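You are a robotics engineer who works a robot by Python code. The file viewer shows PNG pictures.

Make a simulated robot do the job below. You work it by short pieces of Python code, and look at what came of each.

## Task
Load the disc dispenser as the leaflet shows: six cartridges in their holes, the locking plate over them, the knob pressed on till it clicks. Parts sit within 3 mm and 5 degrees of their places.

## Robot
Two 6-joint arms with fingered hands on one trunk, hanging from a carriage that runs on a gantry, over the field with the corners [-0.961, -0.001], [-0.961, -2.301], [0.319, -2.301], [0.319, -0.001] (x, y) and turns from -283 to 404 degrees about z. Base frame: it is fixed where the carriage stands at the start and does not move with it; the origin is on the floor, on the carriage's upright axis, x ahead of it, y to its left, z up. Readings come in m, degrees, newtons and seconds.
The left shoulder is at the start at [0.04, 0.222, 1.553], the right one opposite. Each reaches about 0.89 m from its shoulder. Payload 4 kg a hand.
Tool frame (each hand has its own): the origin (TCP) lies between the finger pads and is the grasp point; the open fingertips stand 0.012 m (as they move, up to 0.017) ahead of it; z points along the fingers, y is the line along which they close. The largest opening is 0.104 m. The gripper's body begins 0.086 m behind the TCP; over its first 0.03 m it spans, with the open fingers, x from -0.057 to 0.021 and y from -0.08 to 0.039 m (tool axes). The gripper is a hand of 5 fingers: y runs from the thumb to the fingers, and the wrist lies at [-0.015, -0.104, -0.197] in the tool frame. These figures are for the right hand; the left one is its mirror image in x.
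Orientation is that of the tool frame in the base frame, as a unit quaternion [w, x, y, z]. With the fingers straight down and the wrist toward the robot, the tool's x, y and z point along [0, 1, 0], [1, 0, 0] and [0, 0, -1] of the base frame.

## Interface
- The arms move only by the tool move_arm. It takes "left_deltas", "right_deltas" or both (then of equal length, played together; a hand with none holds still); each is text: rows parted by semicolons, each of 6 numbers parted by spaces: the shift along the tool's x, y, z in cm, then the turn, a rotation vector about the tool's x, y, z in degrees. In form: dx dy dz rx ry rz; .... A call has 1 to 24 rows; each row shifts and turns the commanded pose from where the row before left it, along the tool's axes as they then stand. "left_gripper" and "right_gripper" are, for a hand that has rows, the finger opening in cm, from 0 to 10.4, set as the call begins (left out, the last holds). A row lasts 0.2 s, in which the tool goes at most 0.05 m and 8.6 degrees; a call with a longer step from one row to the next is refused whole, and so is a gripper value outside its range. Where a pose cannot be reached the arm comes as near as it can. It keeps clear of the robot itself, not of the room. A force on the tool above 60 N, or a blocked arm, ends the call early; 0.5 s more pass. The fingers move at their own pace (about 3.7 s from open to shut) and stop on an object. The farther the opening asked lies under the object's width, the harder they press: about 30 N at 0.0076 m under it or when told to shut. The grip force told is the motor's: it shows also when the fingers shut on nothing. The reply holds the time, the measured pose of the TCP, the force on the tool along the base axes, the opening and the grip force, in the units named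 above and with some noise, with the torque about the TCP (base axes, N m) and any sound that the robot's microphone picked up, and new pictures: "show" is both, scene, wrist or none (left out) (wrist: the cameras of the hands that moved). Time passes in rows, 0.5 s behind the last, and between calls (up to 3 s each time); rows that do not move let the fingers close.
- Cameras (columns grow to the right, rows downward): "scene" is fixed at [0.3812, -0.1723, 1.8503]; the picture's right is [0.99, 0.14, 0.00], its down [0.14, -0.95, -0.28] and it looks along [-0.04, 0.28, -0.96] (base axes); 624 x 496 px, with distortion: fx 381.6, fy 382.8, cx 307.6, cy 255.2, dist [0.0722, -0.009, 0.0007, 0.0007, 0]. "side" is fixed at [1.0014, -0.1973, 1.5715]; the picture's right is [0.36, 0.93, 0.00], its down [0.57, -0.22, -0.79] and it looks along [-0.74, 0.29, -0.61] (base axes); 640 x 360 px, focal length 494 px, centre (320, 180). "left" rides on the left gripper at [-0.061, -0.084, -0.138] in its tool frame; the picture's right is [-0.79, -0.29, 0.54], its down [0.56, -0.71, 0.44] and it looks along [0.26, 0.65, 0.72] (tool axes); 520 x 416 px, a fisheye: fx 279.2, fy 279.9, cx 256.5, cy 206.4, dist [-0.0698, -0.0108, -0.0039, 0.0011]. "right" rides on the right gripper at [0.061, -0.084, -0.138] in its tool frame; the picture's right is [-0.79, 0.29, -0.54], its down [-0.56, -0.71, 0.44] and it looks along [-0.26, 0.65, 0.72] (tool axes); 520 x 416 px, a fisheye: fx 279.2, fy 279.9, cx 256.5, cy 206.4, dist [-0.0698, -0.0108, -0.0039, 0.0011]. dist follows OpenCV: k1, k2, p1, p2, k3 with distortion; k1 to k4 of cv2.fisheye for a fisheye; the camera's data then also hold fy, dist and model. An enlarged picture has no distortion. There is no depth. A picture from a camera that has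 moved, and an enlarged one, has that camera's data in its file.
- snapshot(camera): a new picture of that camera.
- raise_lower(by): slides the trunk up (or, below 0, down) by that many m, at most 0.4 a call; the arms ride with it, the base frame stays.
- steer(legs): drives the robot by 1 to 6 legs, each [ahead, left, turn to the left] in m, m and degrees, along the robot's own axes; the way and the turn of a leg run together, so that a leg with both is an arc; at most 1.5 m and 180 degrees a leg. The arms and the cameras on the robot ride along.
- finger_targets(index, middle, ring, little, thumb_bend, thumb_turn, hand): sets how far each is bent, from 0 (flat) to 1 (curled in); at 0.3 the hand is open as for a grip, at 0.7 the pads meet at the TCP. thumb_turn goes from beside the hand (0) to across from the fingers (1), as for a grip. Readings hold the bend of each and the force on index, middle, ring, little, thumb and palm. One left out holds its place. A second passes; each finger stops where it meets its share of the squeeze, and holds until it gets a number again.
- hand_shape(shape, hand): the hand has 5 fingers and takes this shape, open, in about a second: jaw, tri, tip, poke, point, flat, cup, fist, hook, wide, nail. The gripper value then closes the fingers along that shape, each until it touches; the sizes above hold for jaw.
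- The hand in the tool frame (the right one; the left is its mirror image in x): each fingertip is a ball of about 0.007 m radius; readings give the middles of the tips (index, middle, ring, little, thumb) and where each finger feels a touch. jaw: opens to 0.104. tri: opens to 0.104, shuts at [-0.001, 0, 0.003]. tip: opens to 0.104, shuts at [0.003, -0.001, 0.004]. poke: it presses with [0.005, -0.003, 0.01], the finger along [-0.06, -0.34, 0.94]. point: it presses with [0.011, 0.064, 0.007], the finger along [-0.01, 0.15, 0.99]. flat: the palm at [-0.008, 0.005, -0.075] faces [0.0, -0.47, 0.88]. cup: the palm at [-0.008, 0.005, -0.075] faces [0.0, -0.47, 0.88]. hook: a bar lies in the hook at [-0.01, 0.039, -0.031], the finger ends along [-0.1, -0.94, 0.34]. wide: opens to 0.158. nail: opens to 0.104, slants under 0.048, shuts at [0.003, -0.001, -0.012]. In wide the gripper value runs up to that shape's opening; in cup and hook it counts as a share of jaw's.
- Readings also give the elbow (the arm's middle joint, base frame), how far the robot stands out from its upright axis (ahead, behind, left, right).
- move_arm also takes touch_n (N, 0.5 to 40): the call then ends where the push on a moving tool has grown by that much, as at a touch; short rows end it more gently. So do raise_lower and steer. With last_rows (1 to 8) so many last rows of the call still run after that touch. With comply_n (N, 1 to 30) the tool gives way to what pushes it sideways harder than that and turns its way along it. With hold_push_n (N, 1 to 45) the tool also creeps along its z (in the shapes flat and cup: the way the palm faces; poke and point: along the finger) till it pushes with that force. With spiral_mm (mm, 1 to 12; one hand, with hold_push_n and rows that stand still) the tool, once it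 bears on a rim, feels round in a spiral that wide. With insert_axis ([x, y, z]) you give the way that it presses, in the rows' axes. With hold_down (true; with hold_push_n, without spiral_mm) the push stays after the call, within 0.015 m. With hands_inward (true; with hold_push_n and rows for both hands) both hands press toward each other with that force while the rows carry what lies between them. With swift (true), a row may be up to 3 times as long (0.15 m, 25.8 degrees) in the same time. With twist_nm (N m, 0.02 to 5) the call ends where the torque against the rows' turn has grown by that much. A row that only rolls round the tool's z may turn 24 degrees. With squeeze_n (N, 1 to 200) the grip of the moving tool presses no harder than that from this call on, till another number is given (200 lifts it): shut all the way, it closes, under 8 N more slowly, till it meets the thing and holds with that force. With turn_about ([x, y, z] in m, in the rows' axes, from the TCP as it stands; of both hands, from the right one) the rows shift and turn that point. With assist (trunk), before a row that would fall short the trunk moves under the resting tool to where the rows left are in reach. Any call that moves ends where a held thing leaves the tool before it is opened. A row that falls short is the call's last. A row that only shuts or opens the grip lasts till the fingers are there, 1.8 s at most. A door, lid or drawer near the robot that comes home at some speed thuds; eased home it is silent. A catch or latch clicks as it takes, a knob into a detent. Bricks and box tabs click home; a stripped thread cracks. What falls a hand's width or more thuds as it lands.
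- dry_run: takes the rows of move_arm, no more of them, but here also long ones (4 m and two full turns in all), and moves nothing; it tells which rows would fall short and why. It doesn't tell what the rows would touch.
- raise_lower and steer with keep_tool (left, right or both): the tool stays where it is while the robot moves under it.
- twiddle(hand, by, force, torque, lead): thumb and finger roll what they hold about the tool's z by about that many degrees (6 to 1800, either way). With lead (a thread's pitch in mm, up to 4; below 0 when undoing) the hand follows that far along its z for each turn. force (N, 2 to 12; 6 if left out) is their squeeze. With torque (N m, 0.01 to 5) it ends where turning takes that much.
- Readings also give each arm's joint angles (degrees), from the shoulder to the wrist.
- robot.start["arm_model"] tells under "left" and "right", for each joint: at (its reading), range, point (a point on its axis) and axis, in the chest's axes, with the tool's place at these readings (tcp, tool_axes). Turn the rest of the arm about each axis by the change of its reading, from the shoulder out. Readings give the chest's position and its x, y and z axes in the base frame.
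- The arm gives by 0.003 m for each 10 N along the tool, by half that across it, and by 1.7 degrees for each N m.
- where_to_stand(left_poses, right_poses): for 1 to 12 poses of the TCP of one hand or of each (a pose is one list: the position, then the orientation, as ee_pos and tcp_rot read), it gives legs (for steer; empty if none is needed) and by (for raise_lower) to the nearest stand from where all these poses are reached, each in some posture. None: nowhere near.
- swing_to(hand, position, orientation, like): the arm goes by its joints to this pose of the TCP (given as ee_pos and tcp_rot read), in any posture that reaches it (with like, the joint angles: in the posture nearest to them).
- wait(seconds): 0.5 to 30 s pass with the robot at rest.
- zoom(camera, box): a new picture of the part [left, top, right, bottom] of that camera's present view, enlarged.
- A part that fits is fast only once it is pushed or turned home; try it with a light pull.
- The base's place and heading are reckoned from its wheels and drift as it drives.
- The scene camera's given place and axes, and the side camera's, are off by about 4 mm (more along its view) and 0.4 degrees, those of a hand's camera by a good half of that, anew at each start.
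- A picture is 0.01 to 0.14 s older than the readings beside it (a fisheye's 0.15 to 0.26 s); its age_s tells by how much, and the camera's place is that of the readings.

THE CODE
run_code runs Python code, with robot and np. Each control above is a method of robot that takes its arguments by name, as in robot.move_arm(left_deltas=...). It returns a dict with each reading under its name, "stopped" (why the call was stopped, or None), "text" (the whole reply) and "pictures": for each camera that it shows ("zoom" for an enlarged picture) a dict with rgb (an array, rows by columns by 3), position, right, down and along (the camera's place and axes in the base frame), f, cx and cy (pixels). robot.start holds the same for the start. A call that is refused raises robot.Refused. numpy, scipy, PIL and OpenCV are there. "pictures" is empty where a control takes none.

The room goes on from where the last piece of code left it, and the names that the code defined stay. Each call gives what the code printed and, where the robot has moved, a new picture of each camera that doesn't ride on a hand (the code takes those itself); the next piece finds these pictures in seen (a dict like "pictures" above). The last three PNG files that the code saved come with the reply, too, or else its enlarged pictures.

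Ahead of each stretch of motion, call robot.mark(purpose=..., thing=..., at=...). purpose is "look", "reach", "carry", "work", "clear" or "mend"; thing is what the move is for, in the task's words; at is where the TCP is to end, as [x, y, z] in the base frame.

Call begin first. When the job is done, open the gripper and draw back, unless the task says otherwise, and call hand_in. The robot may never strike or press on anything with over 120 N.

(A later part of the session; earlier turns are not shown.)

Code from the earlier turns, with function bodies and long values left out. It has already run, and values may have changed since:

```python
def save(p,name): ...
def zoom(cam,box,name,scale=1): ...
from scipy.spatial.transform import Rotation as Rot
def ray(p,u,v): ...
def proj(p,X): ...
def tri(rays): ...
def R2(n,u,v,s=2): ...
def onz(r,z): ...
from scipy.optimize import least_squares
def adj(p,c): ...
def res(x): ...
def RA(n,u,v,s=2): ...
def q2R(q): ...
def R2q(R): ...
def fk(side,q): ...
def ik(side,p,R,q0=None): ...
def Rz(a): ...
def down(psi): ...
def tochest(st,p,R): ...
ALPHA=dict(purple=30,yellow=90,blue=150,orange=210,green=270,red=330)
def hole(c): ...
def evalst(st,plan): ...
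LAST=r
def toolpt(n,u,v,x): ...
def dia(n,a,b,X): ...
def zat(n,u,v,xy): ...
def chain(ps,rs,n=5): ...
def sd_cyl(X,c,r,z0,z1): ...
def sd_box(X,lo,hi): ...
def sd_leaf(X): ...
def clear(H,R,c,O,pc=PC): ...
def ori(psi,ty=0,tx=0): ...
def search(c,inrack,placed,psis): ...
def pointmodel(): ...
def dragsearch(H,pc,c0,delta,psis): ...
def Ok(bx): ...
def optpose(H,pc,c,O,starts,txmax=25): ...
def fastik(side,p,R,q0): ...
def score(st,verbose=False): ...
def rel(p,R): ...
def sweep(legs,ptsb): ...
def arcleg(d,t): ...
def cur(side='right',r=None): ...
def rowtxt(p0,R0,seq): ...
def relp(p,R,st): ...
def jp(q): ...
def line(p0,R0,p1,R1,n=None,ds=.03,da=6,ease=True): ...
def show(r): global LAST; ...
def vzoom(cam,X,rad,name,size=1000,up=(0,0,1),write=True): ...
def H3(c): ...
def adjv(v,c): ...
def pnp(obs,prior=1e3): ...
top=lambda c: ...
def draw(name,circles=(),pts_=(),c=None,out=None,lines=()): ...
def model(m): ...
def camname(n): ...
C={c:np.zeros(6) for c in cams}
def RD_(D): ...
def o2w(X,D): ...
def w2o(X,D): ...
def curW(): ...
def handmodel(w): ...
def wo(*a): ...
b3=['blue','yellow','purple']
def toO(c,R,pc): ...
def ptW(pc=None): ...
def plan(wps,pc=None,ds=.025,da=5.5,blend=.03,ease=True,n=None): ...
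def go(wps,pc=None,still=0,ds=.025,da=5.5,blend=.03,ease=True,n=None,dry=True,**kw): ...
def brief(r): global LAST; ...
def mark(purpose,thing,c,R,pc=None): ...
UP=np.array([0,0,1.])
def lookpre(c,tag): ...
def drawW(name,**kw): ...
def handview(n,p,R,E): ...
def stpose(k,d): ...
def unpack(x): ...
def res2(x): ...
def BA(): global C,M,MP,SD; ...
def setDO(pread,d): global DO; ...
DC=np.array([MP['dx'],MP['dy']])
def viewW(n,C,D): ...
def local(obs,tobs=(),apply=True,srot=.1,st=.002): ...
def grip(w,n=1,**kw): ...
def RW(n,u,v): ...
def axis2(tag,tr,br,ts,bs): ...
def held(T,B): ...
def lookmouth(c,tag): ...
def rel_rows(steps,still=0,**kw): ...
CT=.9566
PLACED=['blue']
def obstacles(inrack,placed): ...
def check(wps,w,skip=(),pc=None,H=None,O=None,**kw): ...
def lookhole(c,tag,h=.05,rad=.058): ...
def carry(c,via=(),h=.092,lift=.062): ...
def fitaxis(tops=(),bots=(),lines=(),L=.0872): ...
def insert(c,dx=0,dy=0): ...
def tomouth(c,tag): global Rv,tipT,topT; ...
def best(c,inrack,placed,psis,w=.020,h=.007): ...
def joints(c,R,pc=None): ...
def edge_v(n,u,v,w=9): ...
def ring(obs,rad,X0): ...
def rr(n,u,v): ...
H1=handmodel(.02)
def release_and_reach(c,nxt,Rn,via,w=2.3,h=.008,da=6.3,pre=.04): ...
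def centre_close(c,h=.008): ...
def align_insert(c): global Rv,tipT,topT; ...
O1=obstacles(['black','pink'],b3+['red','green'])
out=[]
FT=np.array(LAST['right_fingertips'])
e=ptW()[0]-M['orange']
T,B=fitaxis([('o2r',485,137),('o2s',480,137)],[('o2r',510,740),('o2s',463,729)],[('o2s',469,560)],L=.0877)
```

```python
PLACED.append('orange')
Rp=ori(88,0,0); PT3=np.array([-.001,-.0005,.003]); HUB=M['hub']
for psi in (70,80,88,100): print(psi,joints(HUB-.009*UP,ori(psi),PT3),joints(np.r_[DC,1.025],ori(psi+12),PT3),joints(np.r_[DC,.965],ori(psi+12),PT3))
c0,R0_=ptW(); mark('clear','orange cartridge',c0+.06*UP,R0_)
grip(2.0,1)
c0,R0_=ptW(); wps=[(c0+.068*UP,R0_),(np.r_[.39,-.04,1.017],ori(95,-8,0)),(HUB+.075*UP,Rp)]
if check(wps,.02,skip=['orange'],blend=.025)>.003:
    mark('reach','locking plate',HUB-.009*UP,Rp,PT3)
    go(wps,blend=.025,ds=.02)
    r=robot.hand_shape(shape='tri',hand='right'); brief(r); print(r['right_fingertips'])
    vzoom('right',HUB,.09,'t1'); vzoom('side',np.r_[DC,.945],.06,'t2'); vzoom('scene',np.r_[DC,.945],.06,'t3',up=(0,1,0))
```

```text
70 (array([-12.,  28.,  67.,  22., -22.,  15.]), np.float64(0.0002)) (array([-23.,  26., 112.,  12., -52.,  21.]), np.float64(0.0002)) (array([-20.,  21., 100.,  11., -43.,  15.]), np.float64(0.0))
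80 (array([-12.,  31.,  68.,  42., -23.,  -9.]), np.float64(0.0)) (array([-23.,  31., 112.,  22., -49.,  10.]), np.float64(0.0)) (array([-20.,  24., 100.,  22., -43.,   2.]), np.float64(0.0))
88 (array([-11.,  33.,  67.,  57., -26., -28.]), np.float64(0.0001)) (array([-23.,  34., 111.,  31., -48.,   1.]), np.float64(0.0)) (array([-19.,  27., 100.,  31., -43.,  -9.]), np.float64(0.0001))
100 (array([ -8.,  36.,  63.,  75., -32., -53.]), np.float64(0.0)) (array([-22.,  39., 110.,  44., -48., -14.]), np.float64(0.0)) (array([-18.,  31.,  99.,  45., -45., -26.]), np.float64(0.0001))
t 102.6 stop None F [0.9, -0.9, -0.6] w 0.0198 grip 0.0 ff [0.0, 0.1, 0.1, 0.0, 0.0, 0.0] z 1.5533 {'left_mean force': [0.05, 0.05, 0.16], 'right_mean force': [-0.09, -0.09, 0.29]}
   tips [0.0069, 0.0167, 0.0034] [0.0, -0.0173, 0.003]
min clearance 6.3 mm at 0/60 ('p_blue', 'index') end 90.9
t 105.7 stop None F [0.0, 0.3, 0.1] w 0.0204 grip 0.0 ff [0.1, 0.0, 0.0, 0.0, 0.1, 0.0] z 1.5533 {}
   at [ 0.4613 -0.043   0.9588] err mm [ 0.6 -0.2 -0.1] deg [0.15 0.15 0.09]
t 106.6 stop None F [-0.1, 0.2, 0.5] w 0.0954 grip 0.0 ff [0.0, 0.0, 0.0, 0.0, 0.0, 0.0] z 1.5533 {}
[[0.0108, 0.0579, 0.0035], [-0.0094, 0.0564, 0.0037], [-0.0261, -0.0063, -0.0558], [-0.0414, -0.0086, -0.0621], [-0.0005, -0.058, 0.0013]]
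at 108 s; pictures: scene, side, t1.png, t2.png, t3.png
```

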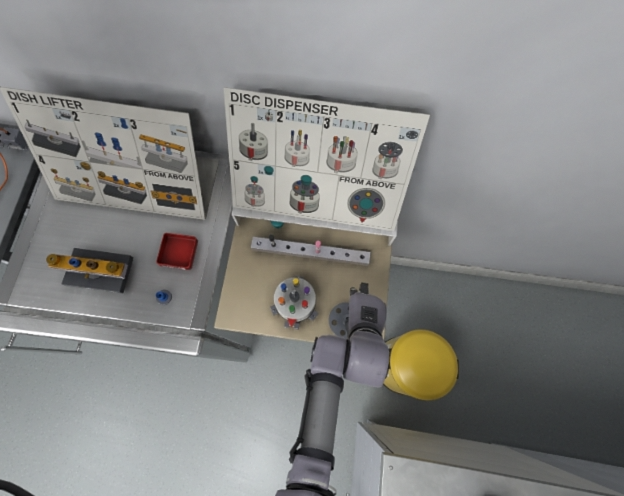

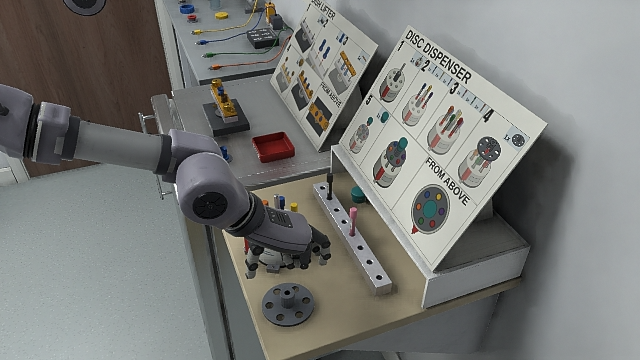

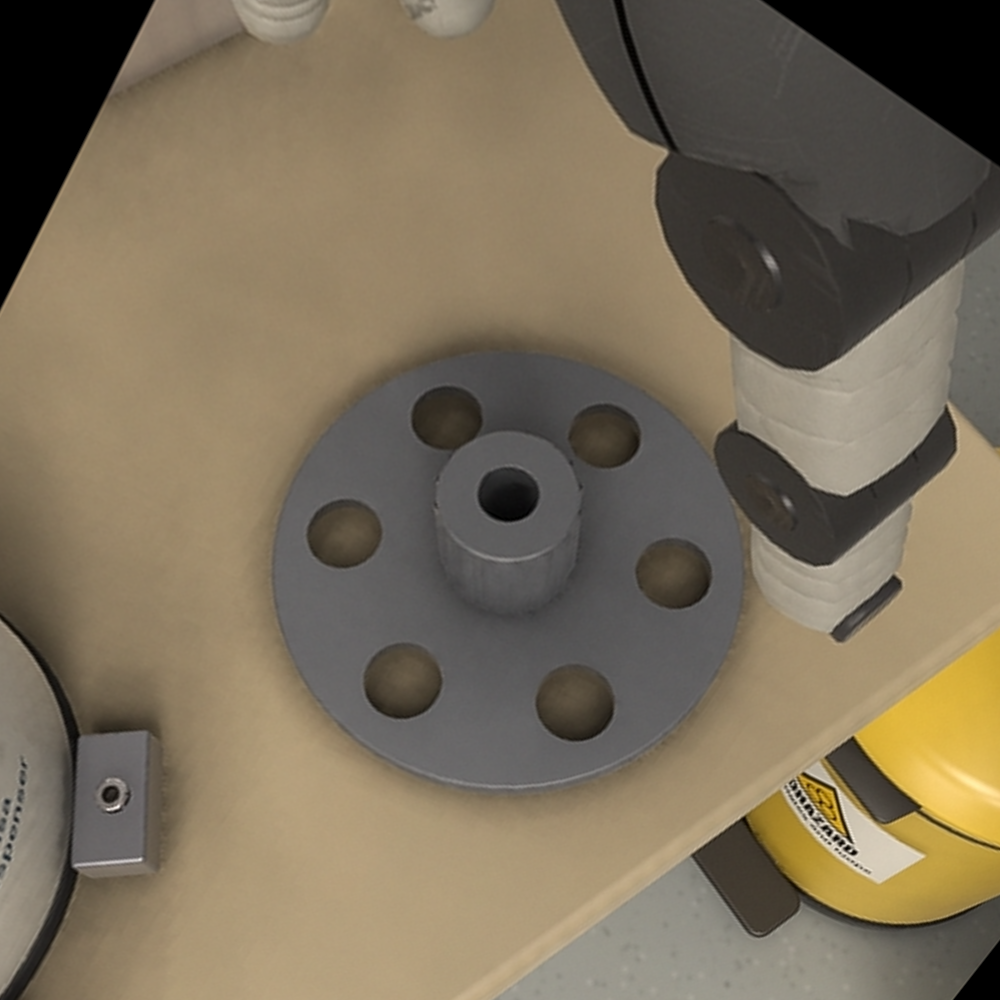

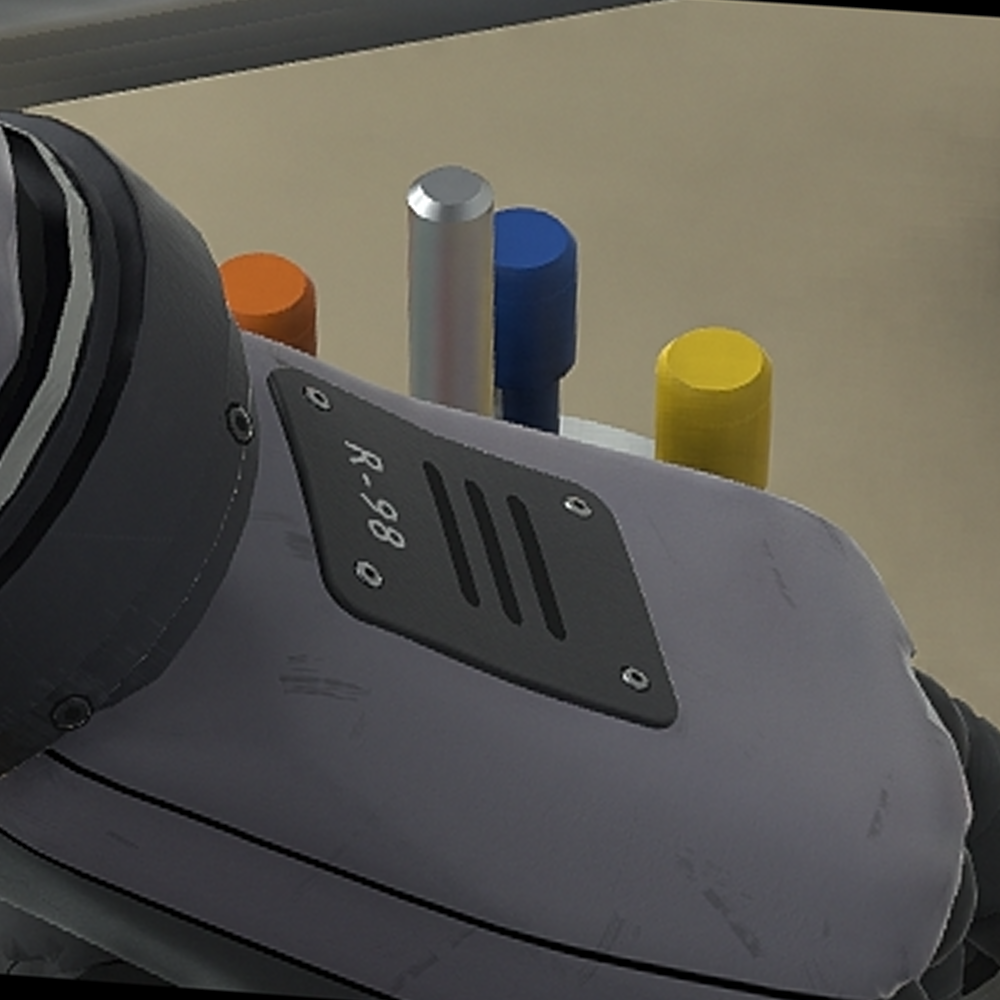

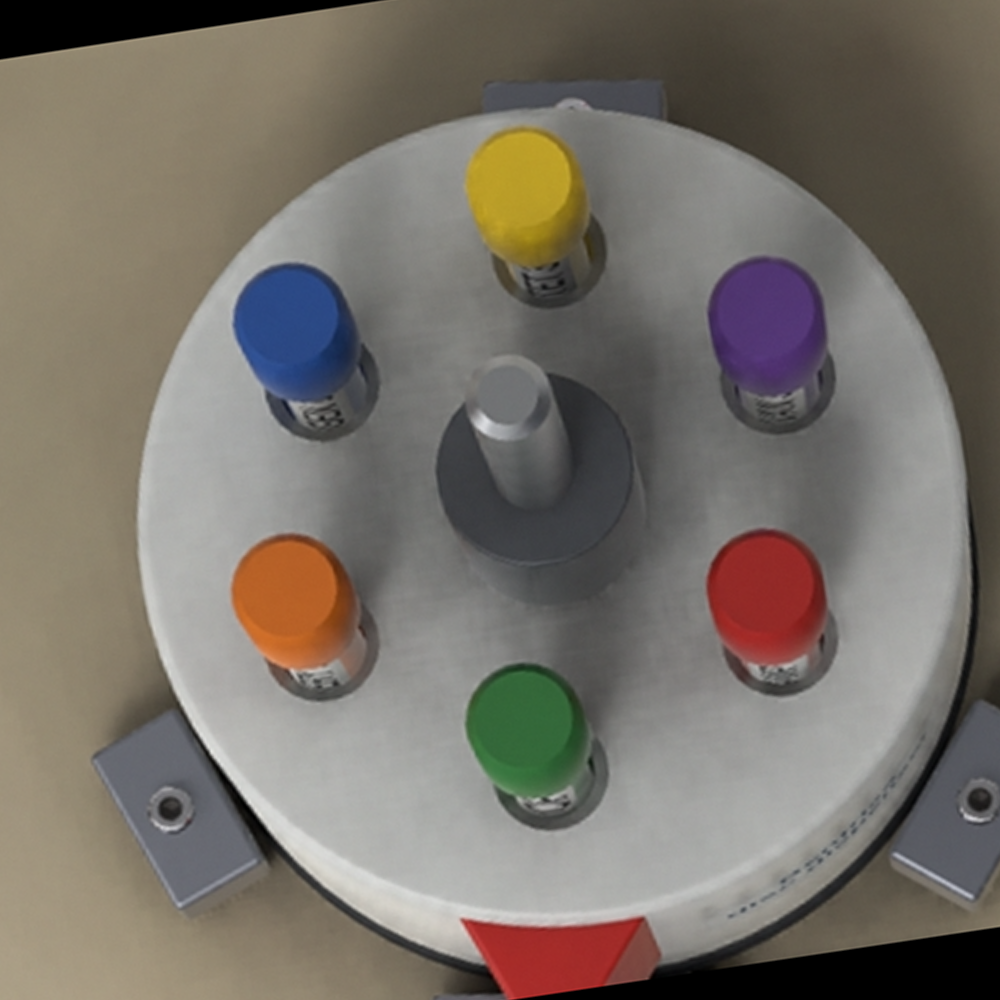

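```python
local([('t1',447,418,'p0'),('t1',604,436,'p1'),('t1',673,573,'p2'),('t1',575,702,'p3'),('t1',403,680,'p4'),('t1',344,533,'p5'),('t1',508,494,'hub')],srot=.15)
CAPS={}
for c,uv in dict(yellow=(522,177),purple=(766,308),red=(765,580),green=(523,714),orange=(288,585),blue=(288,315)).items():
    CAPS[c]=onz(RW('t3',*uv),.9562); print(c,(CAPS[c]-M['h_'+c])*1000)
for c,a,b in (('yellow',(522,177),(714,358)),('blue',(288,315),(520,237)),('orange',(288,585),(260,284))): print(c,tri([RW('t3',*a),RW('t2',*b)]))
go([(HUB-.009*UP,Rp)],pc=PT3,n=9,still=3,right_gripper=3.8)
def lookhub(tag,X,rad=.06):
    p,R=curW(); FT=np.array(LAST['right_fingertips'])
    for cam,nm in(('right',tag+'r'),('side',tag+'s')):
        vzoom(cam,w2o(X,DO) if cam=='right' else X,rad,nm)
        drawW(nm,circles=[(HUB,.0055)]+[(M['p%d'%i],.0075) for i in range(6)],pts_=[(p+R@FT[0],.007),(p+R@FT[1],.007),(p+R@FT[4],.0078)])
lookhub('h0',HUB-.01*UP); print(LAST['right_fingertips'])
```

```text
local shift mm [ 1.0305 -0.0286  0.6559] deg [ 0.0197  0.0043 -0.0646] res [-0.  -0.3  0.3  0.1  0.   0.3 -0.4  0.1 -0.3 -0.1  0.3 -0.1  0.3  0. ]
offset now [-2.5542  0.0606 -0.6472] [-0.066   0.0427  0.206 ]
yellow [-0.3196  0.0718 44.257 ]
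purple [ 0.2429  0.1327 44.257 ]
red [-0.0887  0.2663 44.257 ]
green [-0.2626  1.0323 44.257 ]
orange [ 0.3058  0.3438 44.257 ]
blue [ 0.1627  0.1103 44.257 ]
yellow (array([0.3212, 0.0198, 0.956 ]), [0.1, 0.1])
blue (array([0.2931, 0.0033, 0.9559]), [0.1, 0.1])
orange (array([ 0.2932, -0.0295,  0.9558]), [0.1, 0.1])
t 112.2 stop None F [-0.7, -0.5, 0.6] w 0.0379 grip 0.1 ff [0.1, 0.0, 0.0, 0.0, 0.0, 0.0] z 1.5533 {'left_mean force': [0.16, 0.14, -0.11], 'right_mean force': [0.04, 0.01, 0.19]}
   at [ 0.4613 -0.0423  0.8737] err mm [ 0.6  0.5 -1.2] deg [0.05 0.04 0.03]
[[0.0081, 0.0262, 0.0051], [-0.0105, 0.0259, 0.0041], [-0.0259, -0.0062, -0.0549], [-0.0414, -0.0086, -0.0621], [-0.0007, -0.0261, 0.0024]]
at 112 s; pictures: scene, side, h0r.png, h0s.png
```

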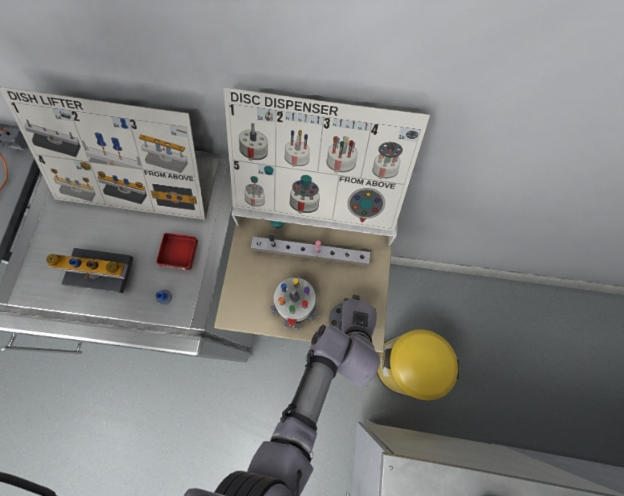

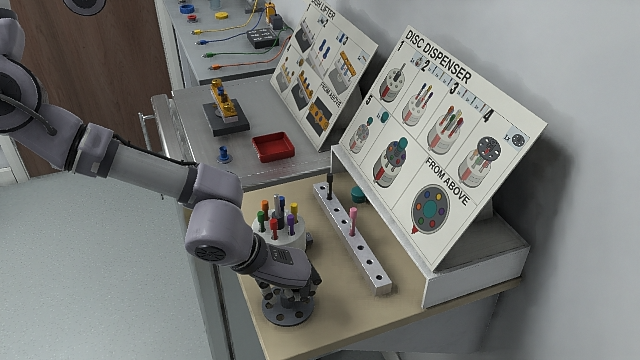

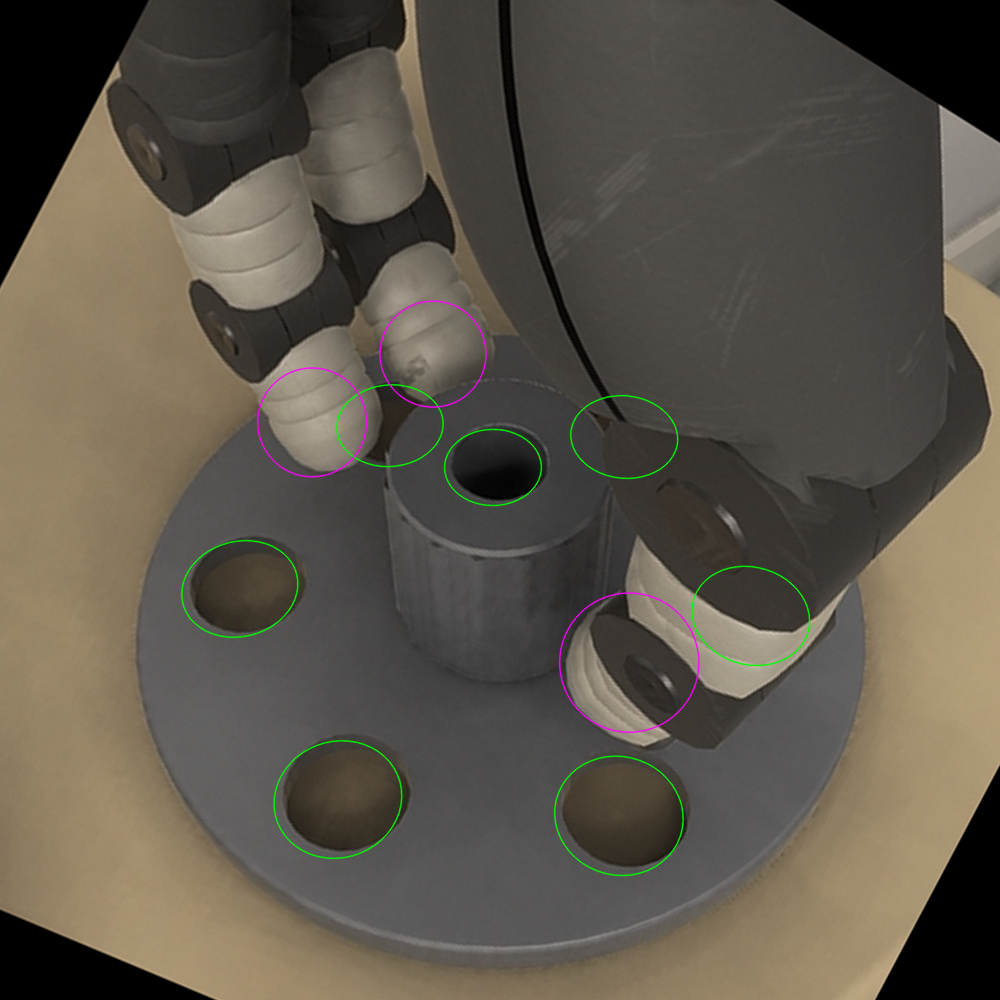

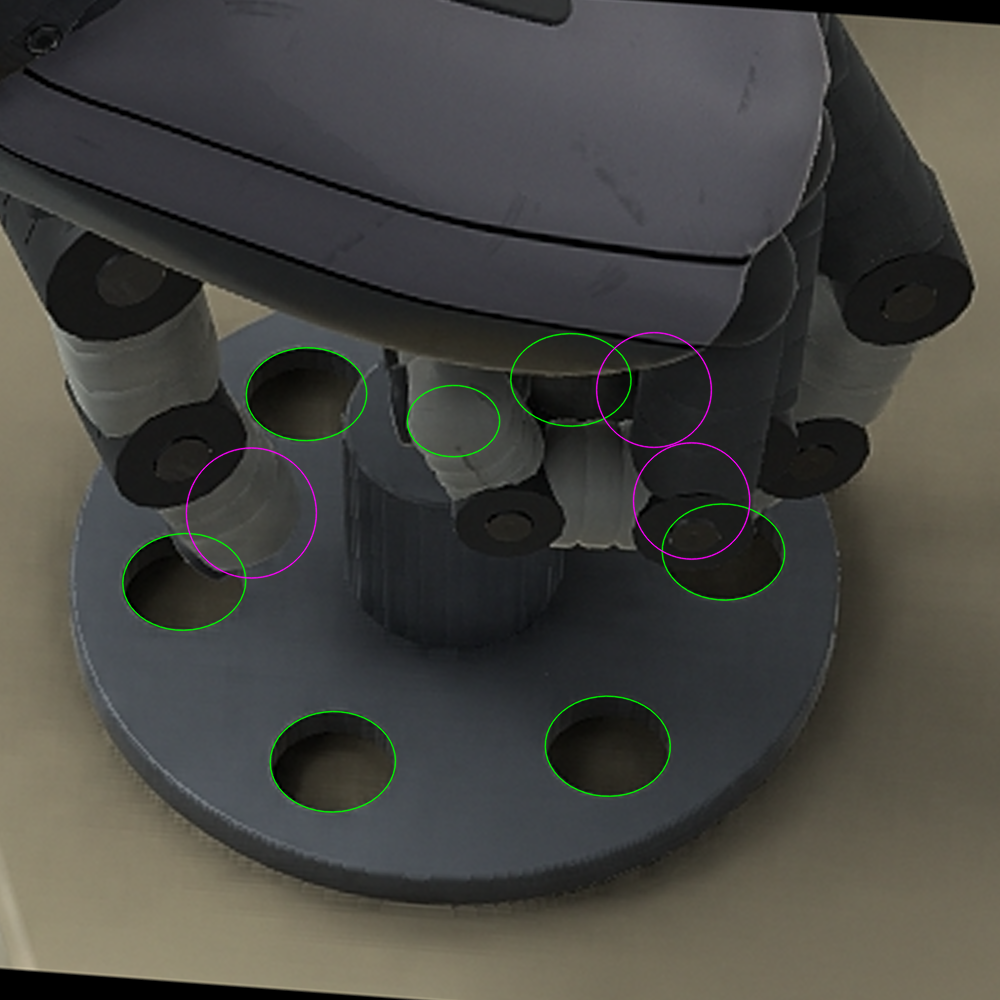

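```python
local([('h0r',500,462,'hub'),('h0r',248,584,'p5'),('h0r',346,793,'p4'),('h0r',626,808,'p3')]); print((ptW(PT3)[0]-HUB)*1000)
r=grip(0,3,squeeze_n=12); print(r['right_fingertips'])
lookhub('h1',HUB-.01*UP)
```

```text
local shift mm [-1.1826 -0.121   0.2344] deg [ 0.0164  0.0131 -0.017 ] res [ 0.3  0.2 -0.3 -0.2  0.  -0.3 -0.1  0.4]
offset now [-3.8042 -0.179  -0.4098] [-0.0495  0.0558  0.189 ]
[-0.6227  0.4155 -9.993 ]
t 114.3 stop None F [0.1, -0.9, 0.5] w 0.0168 grip 8.6 ff [5.3, 3.4, 0.0, 0.0, 8.2, 0.0] z 1.5533 {'left_mean force': [-0.11, 0.0, 0.02], 'right_mean force': [0.08, -0.19, 0.06], 'right_touch': [[0.002, 0.0109, 0.0038], [-0.0072, 0.0091, 0.0038], None, None, [0.0006, -0.0142, 0.0021]]}
   tips [0.0072, 0.0132, 0.0041] [0.0004, -0.0199, 0.0026]
[[0.0072, 0.0132, 0.0041], [-0.0097, 0.0137, 0.0044], [-0.027, -0.0059, -0.0643], [-0.0422, -0.0084, -0.0685], [0.0004, -0.0199, 0.0026]]
at 114 s; pictures: scene, side, h1r.png, h1s.png
```

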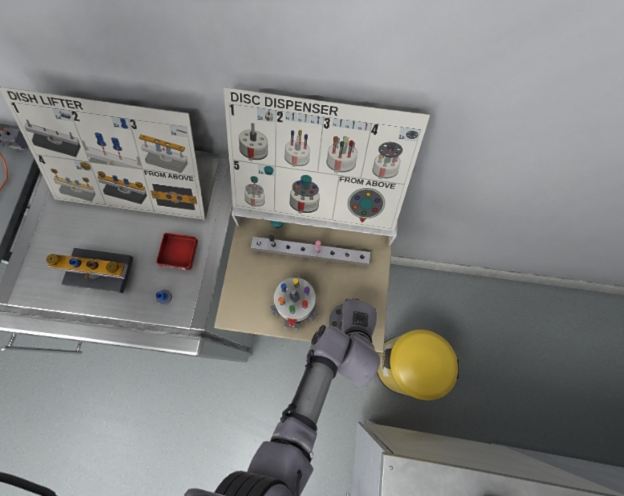

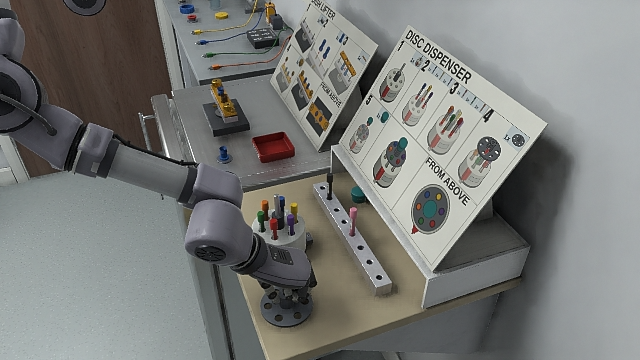

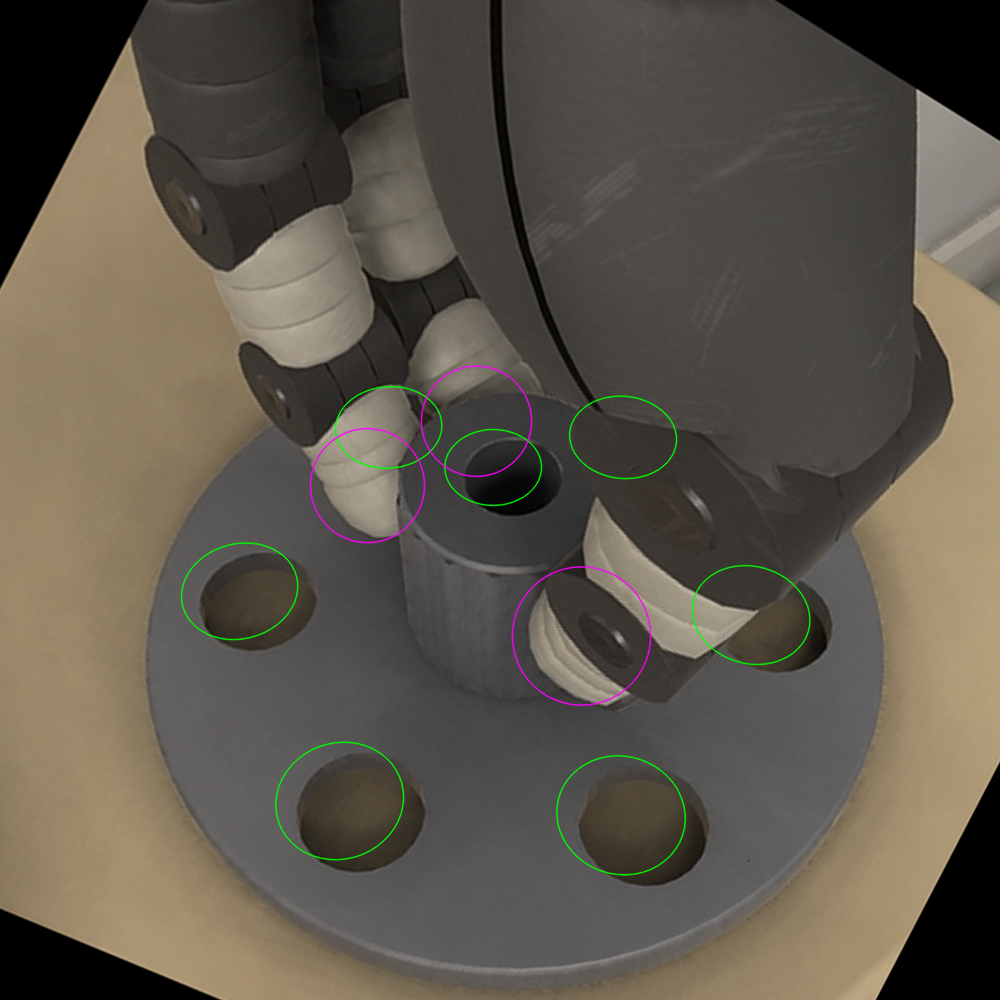

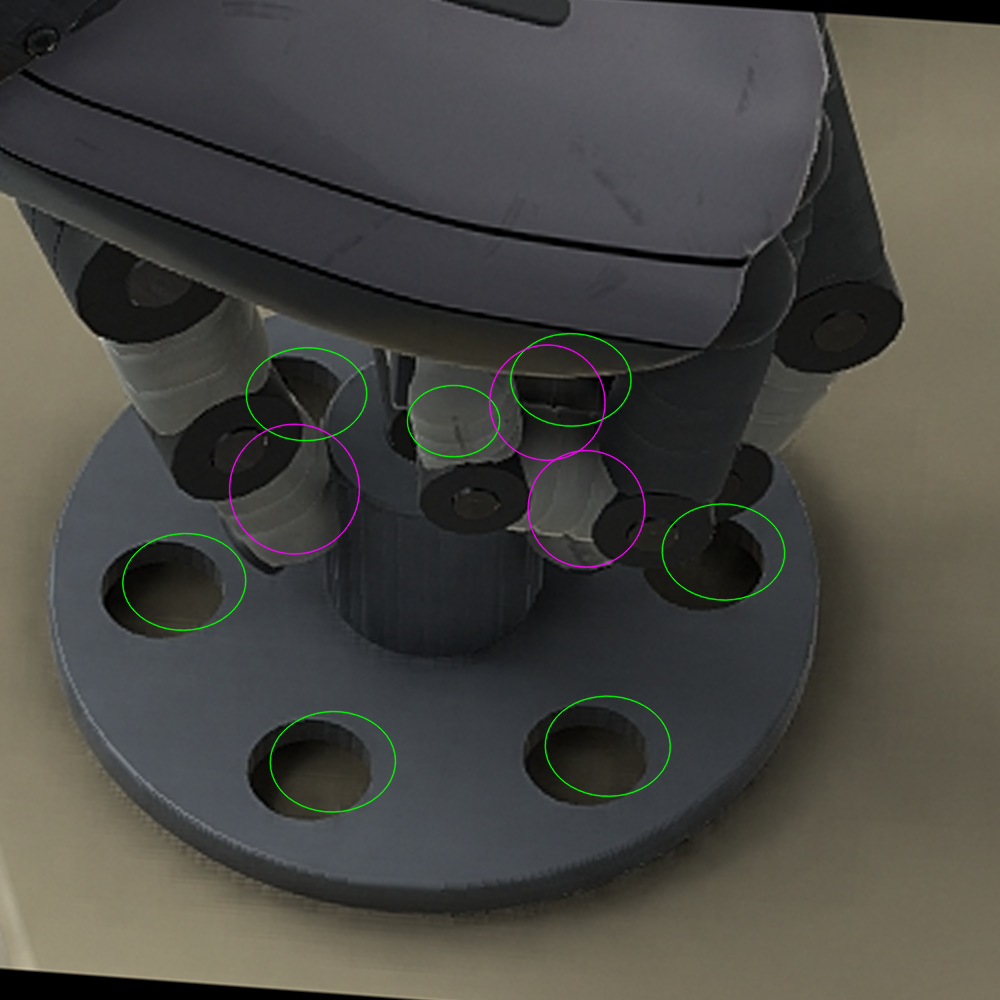

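```python
p,R=curW(); PB=np.array([HUB[0],HUB[1]-.0028,.8508]); pbT=R.T@(PB-p); print(pbT)
R1=Rz(12)@R
mark('carry','locking plate',np.r_[DC,.940],R1,pbT)
go([(PB+.155*UP,Rz(5)@R),(np.r_[DC,1.000],R1)],pc=pbT,ds=.018,blend=.04,still=2)
print(LAST['right_fingertips'])
for cam,nm in(('right','h2r'),('side','h2s')):
    X=np.r_[DC,.985]; vzoom(cam,w2o(X,DO) if cam=='right' else X,.075,nm)
    drawW(nm,circles=[(CAPS[k],.0057) for k in CAPS]+[(M['spindle'],.0037)])
r=robot.snapshot(camera='right'); save(r['pictures']['right'],'t1.png')
```

```text
[-0.0017 -0.0035  0.0261]
t 118.2 stop None F [-0.2, -0.7, -0.1] w 0.0166 grip 8.5 ff [5.3, 3.2, 0.0, 0.0, 8.1, 0.0] z 1.5533 {'left_mean force': [0.06, -0.04, -0.37], 'right_mean force': [-0.04, 0.28, -0.52], 'right_touch': [[0.0026, 0.0101, 0.0043], [-0.007, 0.0103, 0.0047], None, None, [0.0008, -0.0146, 0.0025]]}
   at [ 0.3224 -0.0129  1.0019] err mm [0.8 0.4 1.9] deg [-0.09 -0.12  0.05]
[[0.0072, 0.0132, 0.0041], [-0.0097, 0.0137, 0.0044], [-0.027, -0.0037, -0.0651], [-0.0437, -0.007, -0.0701], [-0.0001, -0.0191, 0.0031]]
at 118 s; pictures: scene, side, h2r.png, h2s.png, t1.png
```

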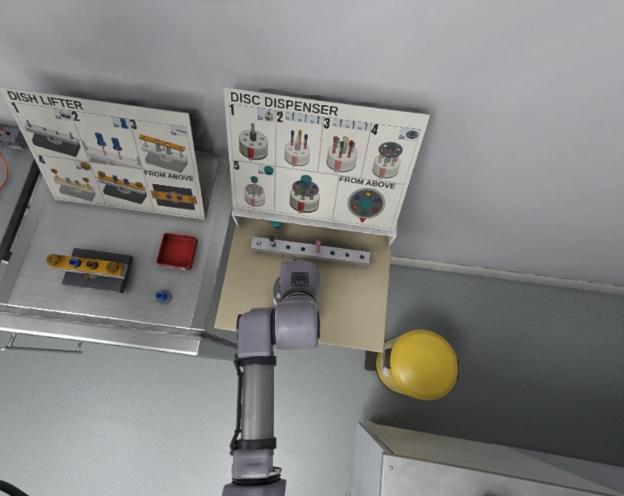

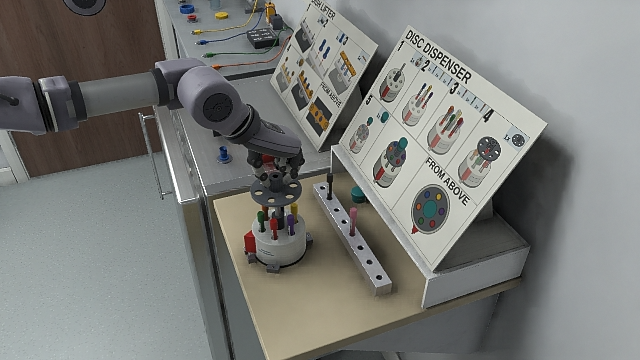

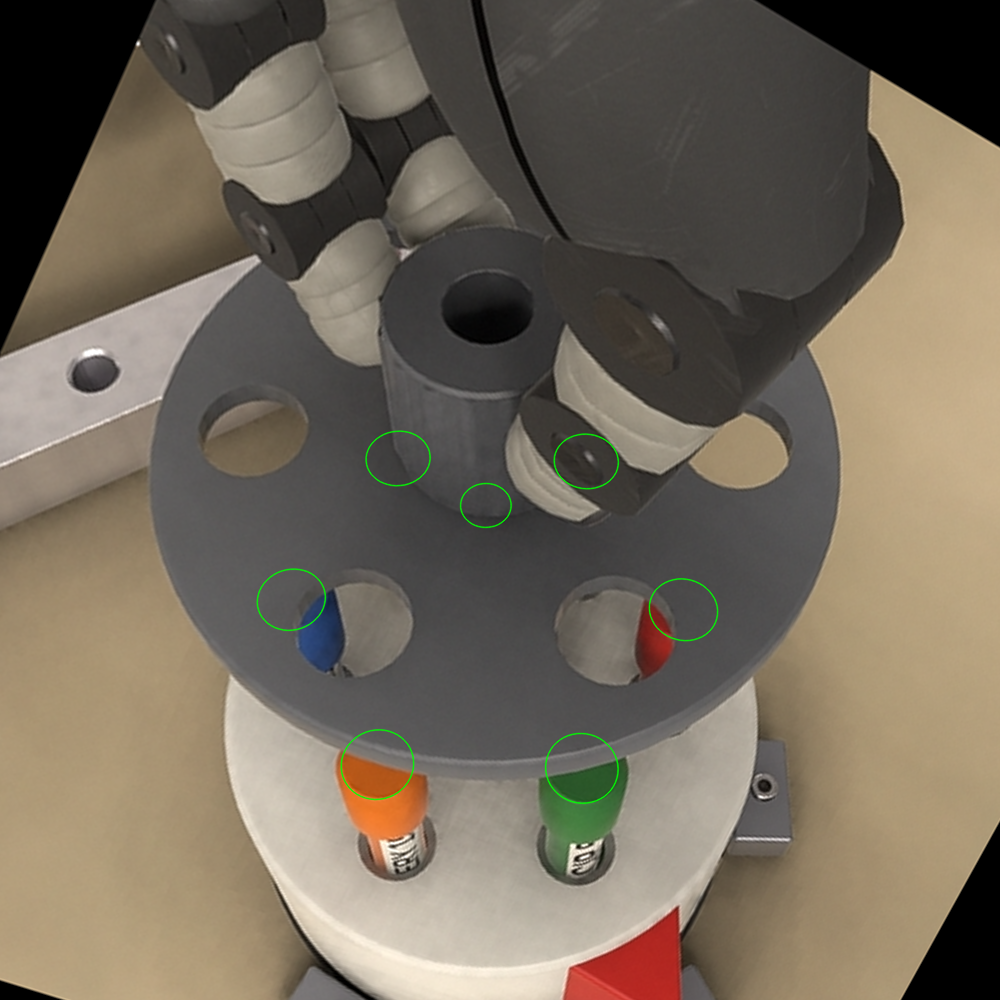

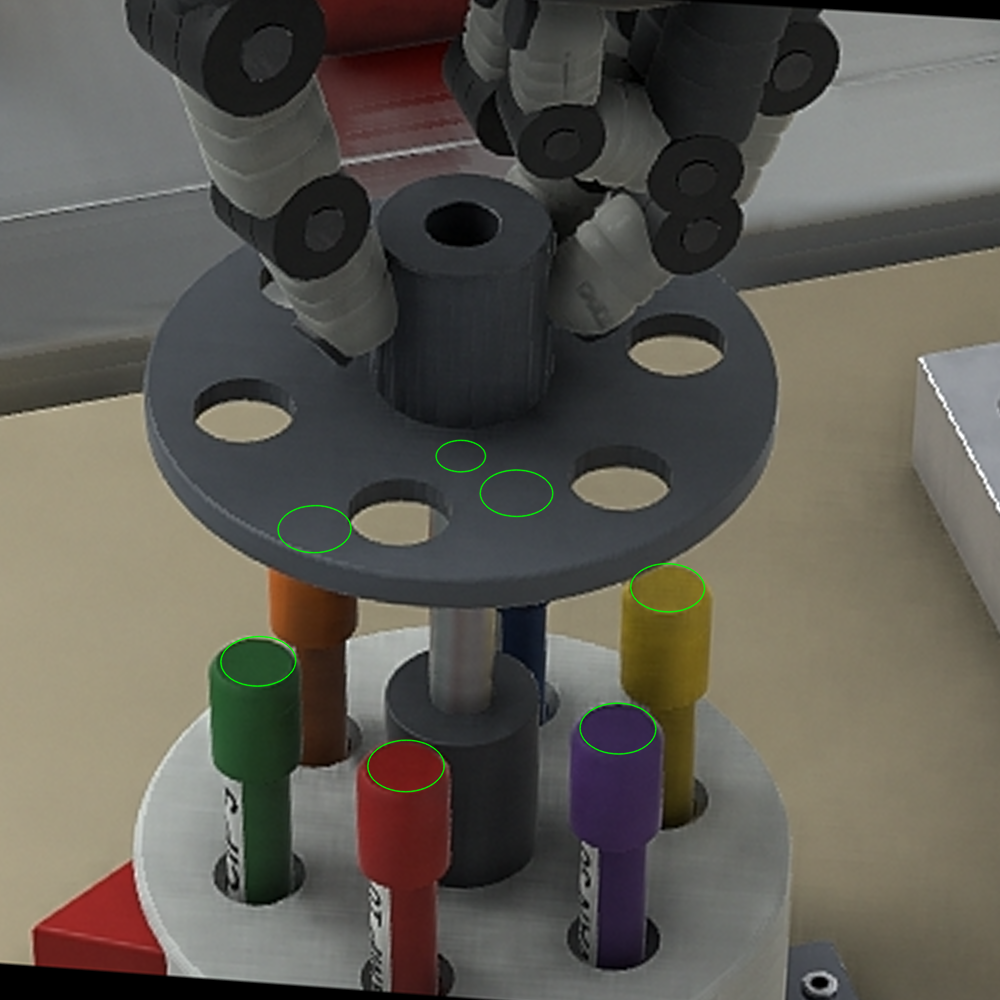

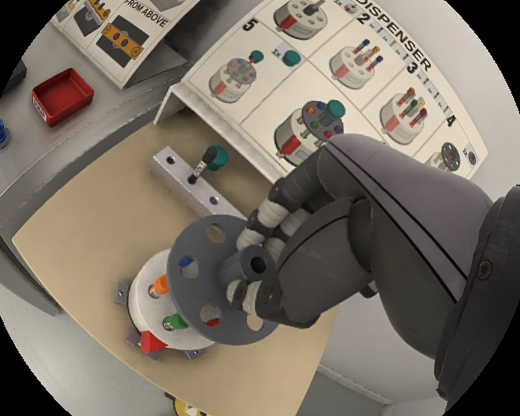

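```python
print([ (k,proj(viewW('h2r',C,DO),M[k])) for k in('red_h','yellow_h')])
local([('h2r',397,845,'h_orange'),('h2r',576,848,'h_green'),('h2r',93,371,'red_h')])
PL={c:np.array([.033*np.cos(np.radians(a)),.033*np.sin(np.radians(a)),.005]) for c,a in ALPHA.items()}; PL['hub']=np.array([0,0,.0331])
def fitplate(obs,z0):
    def f(x):
        Q=Rot.from_rotvec(x[3:]).as_matrix(); return np.concatenate([(proj(viewW(n,C,DO),x[:3]+Q@PL[k])[0]-[u,v]) for n,u,v,k in obs])
    s=least_squares(f,np.r_[DC,z0,0,0,0],x_scale=1e-3); print('plate',(s.x[:2]-DC)*1000,s.x[2],'rot deg',np.degrees(s.x[3:]),np.round(s.fun,1)); return s.x[:3],Rot.from_rotvec(s.x[3:]).as_matrix()
ob=[('h2r',487,306,'hub'),('h2r',254,430.5,'blue'),('h2r',353,623,'orange'),('h2r',615,630.5,'green'),('h2r',737,443,'red'),('h2s',463,223,'hub'),('h2s',244.5,410.5,'green'),('h2s',400.5,512,'red'),('h2s',620,478,'purple'),('h2s',676.5,344.5,'yellow')]
fitplate(ob[:5],1.0)
Xp,Qp=fitplate(ob,1.0)
```

```text
[('red_h', array([[237.6115, 314.0102]])), ('yellow_h', array([[ 92.9919, 373.5671]]))]
local shift mm [ 5.6508 -0.8314 -5.425 ] deg [ 0.3728 -1.0177 -4.2366] res [-19.3  12.6 -16.3   5.5  51.1 -25.8]
offset now [ 1.8869 -1.3387 -5.7274] [ 0.3237 -0.9607 -4.0478]
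plate [ 7.577  -0.5305] 0.9963226829602192 rot deg [-1.1001 -1.7829 -5.2088] [ 0.3  0.3 -0.2  0.5 -0.3 -0.4 -0.3 -0.   0.3 -0.3]
plate [ 5.468  -1.5658] 1.0027855382844013 rot deg [ 1.6849 -3.0385 -3.0149] [ -8.4  -9.4 -19.   -5.5  -5.5   2.8   3.3  -4.9  -0.  -19.8 -13.    7.2  -6.   11.7 -13.1   6.9  -8.4   4.1  -0.3   7.1]
at 118 s; pictures: none, as the robot has not moved
```

```python
setDO(cur()[0],np.r_[-.0037,-.0005,-.0003,np.radians([-.05,.056,.19])])
local([('h2r',397,845,'h_orange'),('h2r',576,848,'h_green'),('h2r',93,371,'yellow_h')],st=.0012)
fitplate(ob[:5],1.0)
Xp,Qp=fitplate(ob,1.0)
```

```text
local shift mm [-0.5024 -0.0065 -0.7266] deg [-0.0142  0.0021 -0.0344] res [-0.1 -0.6 -0.2  0.6  0.4  0.2]
offset now [-4.2024 -0.5065 -1.0266] [-0.0642  0.0582  0.1556]
plate [1.2555 0.3682] 1.0009859954137996 rot deg [-1.4665 -0.8197 -0.9902] [ 0.3  0.3 -0.2  0.5 -0.3 -0.4 -0.3 -0.   0.3 -0.3]
plate [1.1872 0.109 ] 1.001271627412398 rot deg [-0.9101 -0.7442 -0.9829] [ 2.4  2.3 -0.3  0.4  0.2  1.2  0.6  2.3  1.3  1.2  2.6 -0.1  1.5 -2.8  0.6 -1.5  2.1 -0.8  1.8 -0.1]
at 118 s; pictures: none, as the robot has not moved
```

```python
Qp=Rot.from_rotvec(np.radians([-1.15,-.78,-.985])).as_matrix()
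p,R=curW(); pbT=R.T@(Xp+[0,.0001,0]-p); R2_=Qp.T@R
seq=plan([(np.r_[DC,.994],R2_)],pbT,n=2,ease=False)+[(np.r_[DC,z],R2_) for z in (.991,.9885,.986,.982,.977,.972,.967,.963,.9605)]
r=robot.move_arm(right_deltas=rowtxt(*cur(),[toO(x,R,pbT) for x,R in seq])+'; 0 0 0 0 0 0',touch_n=3); brief(r); print(ptW(pbT)[0])
def lookplate(tag,z=.96):
    for cam,nm in(('right',tag+'r'),('side',tag+'s')):
        X=np.r_[DC,z]; vzoom(cam,w2o(X,DO) if cam=='right' else X,.065,nm)
        drawW(nm,circles=[(CAPS[k],.0057) for k in CAPS]+[(M['spindle'],.0037)])
lookplate('h3')
```

```text
t 120.8 stop None F [-0.4, 1.3, -0.5] w 0.0165 grip 8.6 ff [5.6, 3.7, 0.0, 0.0, 7.9, 0.0] z 1.5533 {'right_touch': [[0.0035, 0.0094, 0.0036], [-0.0074, 0.0098, 0.0041], None, None, [-0.0012, -0.0141, 0.0032]]}
[ 0.3211 -0.014   0.9589]
at 121 s; pictures: scene, side, h3r.png, h3s.png
```

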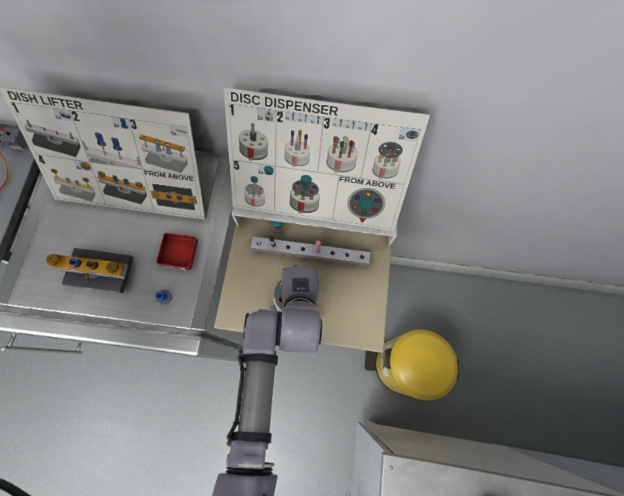

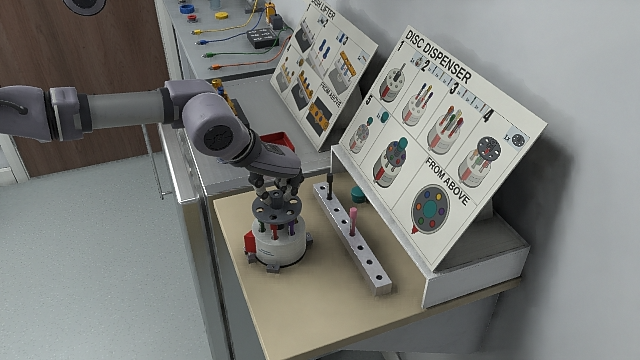

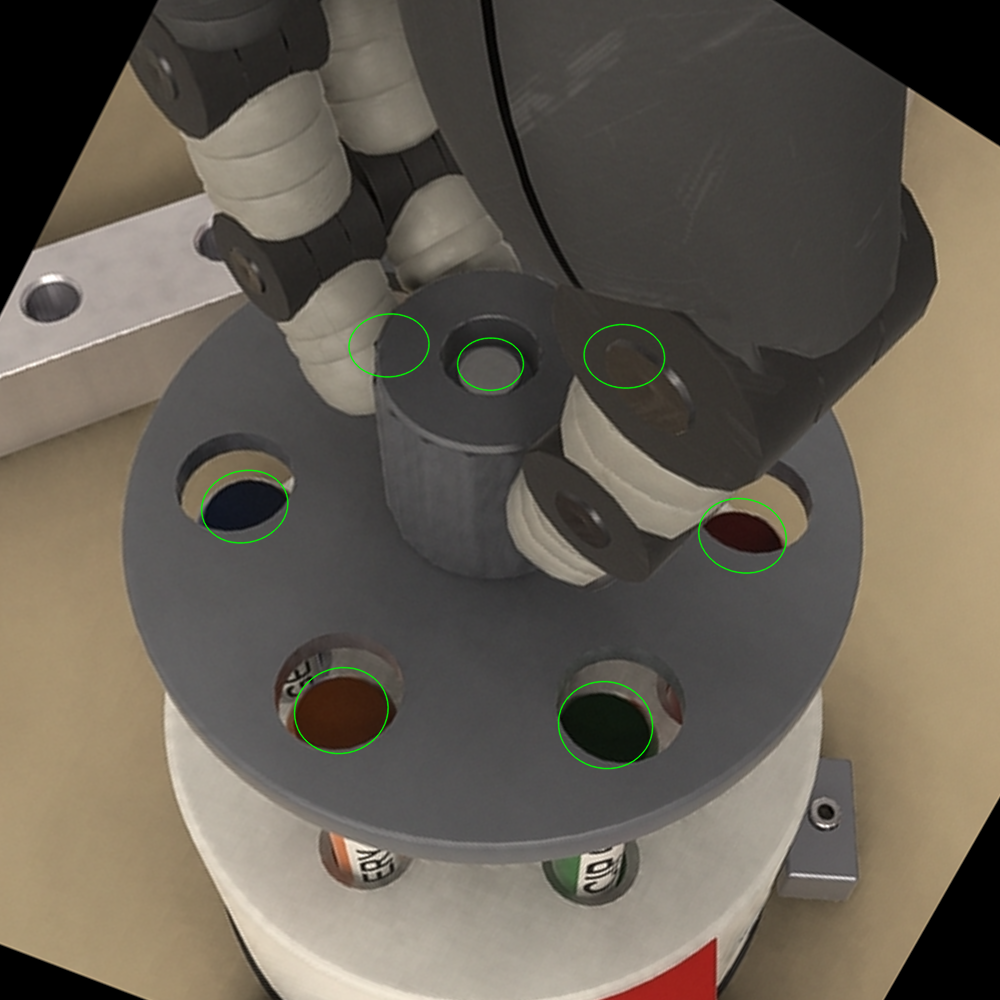

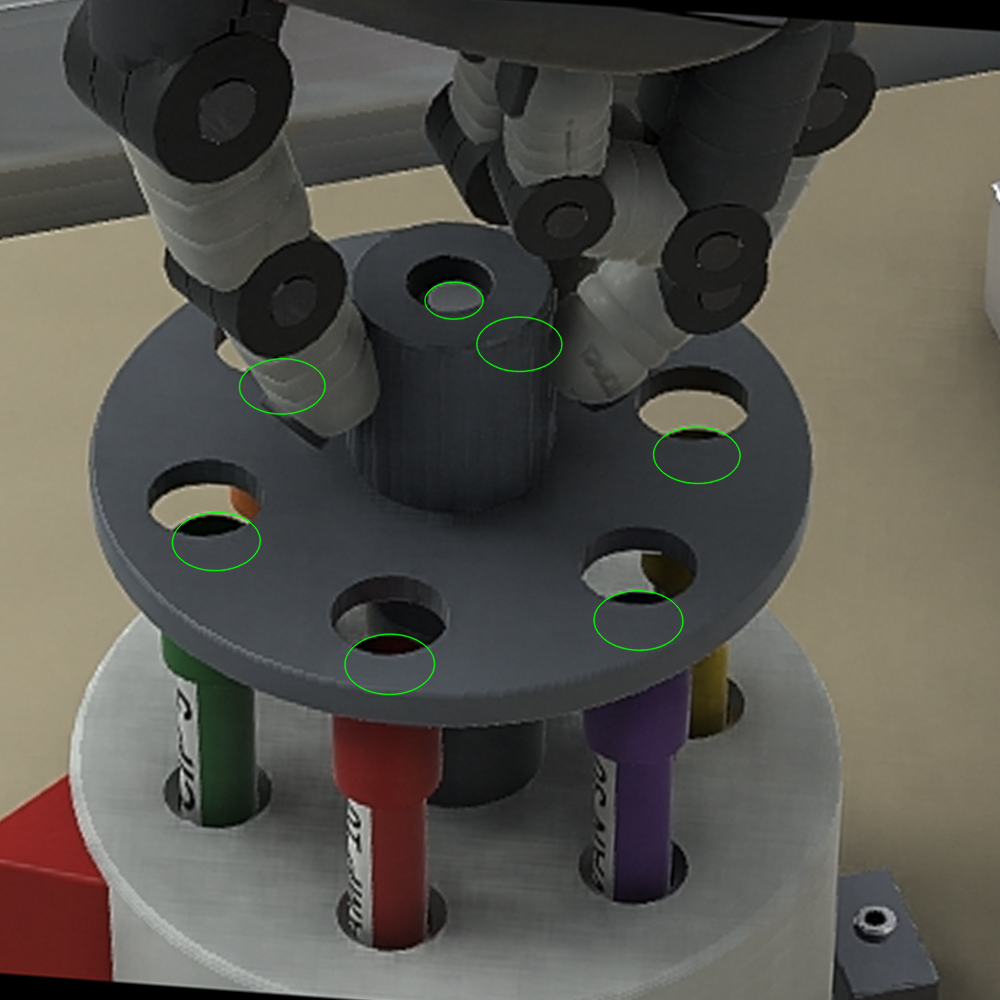

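```python
local([('h3r',489,372,'spindle'),('h3r',51,297,'yellow_h'),('h3r',592,864,'h_green'),('h3r',365,848,'h_orange')],st=.0012)
Xp,Qp=fitplate([('h3s',205,497,'green'),('h3s',389,614.5,'red'),('h3s',639,565,'purple'),('h3s',692,401.5,'yellow'),('h3s',451,282,'hub'),('h3r',236,482,'blue'),('h3r',339,691,'orange'),('h3r',620,704,'green'),('h3r',490,353,'hub')],.96)
if abs(np.degrees(Rot.from_matrix(Qp).as_rotvec()[2]))<.9:
    r=rel_rows([[0,0,-.002]]*4+[[0,0,-.003]]*3+[[0,0,-.0015]]*7,touch_n=3); print(ptW(pbT)[0])
    lookplate('h4',.95)
```

```text
local shift mm [0.6801 1.0713 0.0369] deg [0.0804 0.0322 0.17  ] res [ 0.1  0.7 -2.   0.3  0.1 -0.7  1.2 -0.5]
offset now [-3.5617  0.5143 -0.9871] [0.0162 0.0901 0.3257]
plate [ 0.3466 -0.3236] 0.960480978067907 rot deg [-0.0491 -0.1225  0.9438] [ 1.7 -2.1  0.8 -1.3  0.2 -0.   3.4  1.1  1.3 -1.3 -1.6 -0.6 -0.8  2.4  3.1  3.4  2.3  1.2]
at 121 s; pictures: none, as the robot has not moved
```

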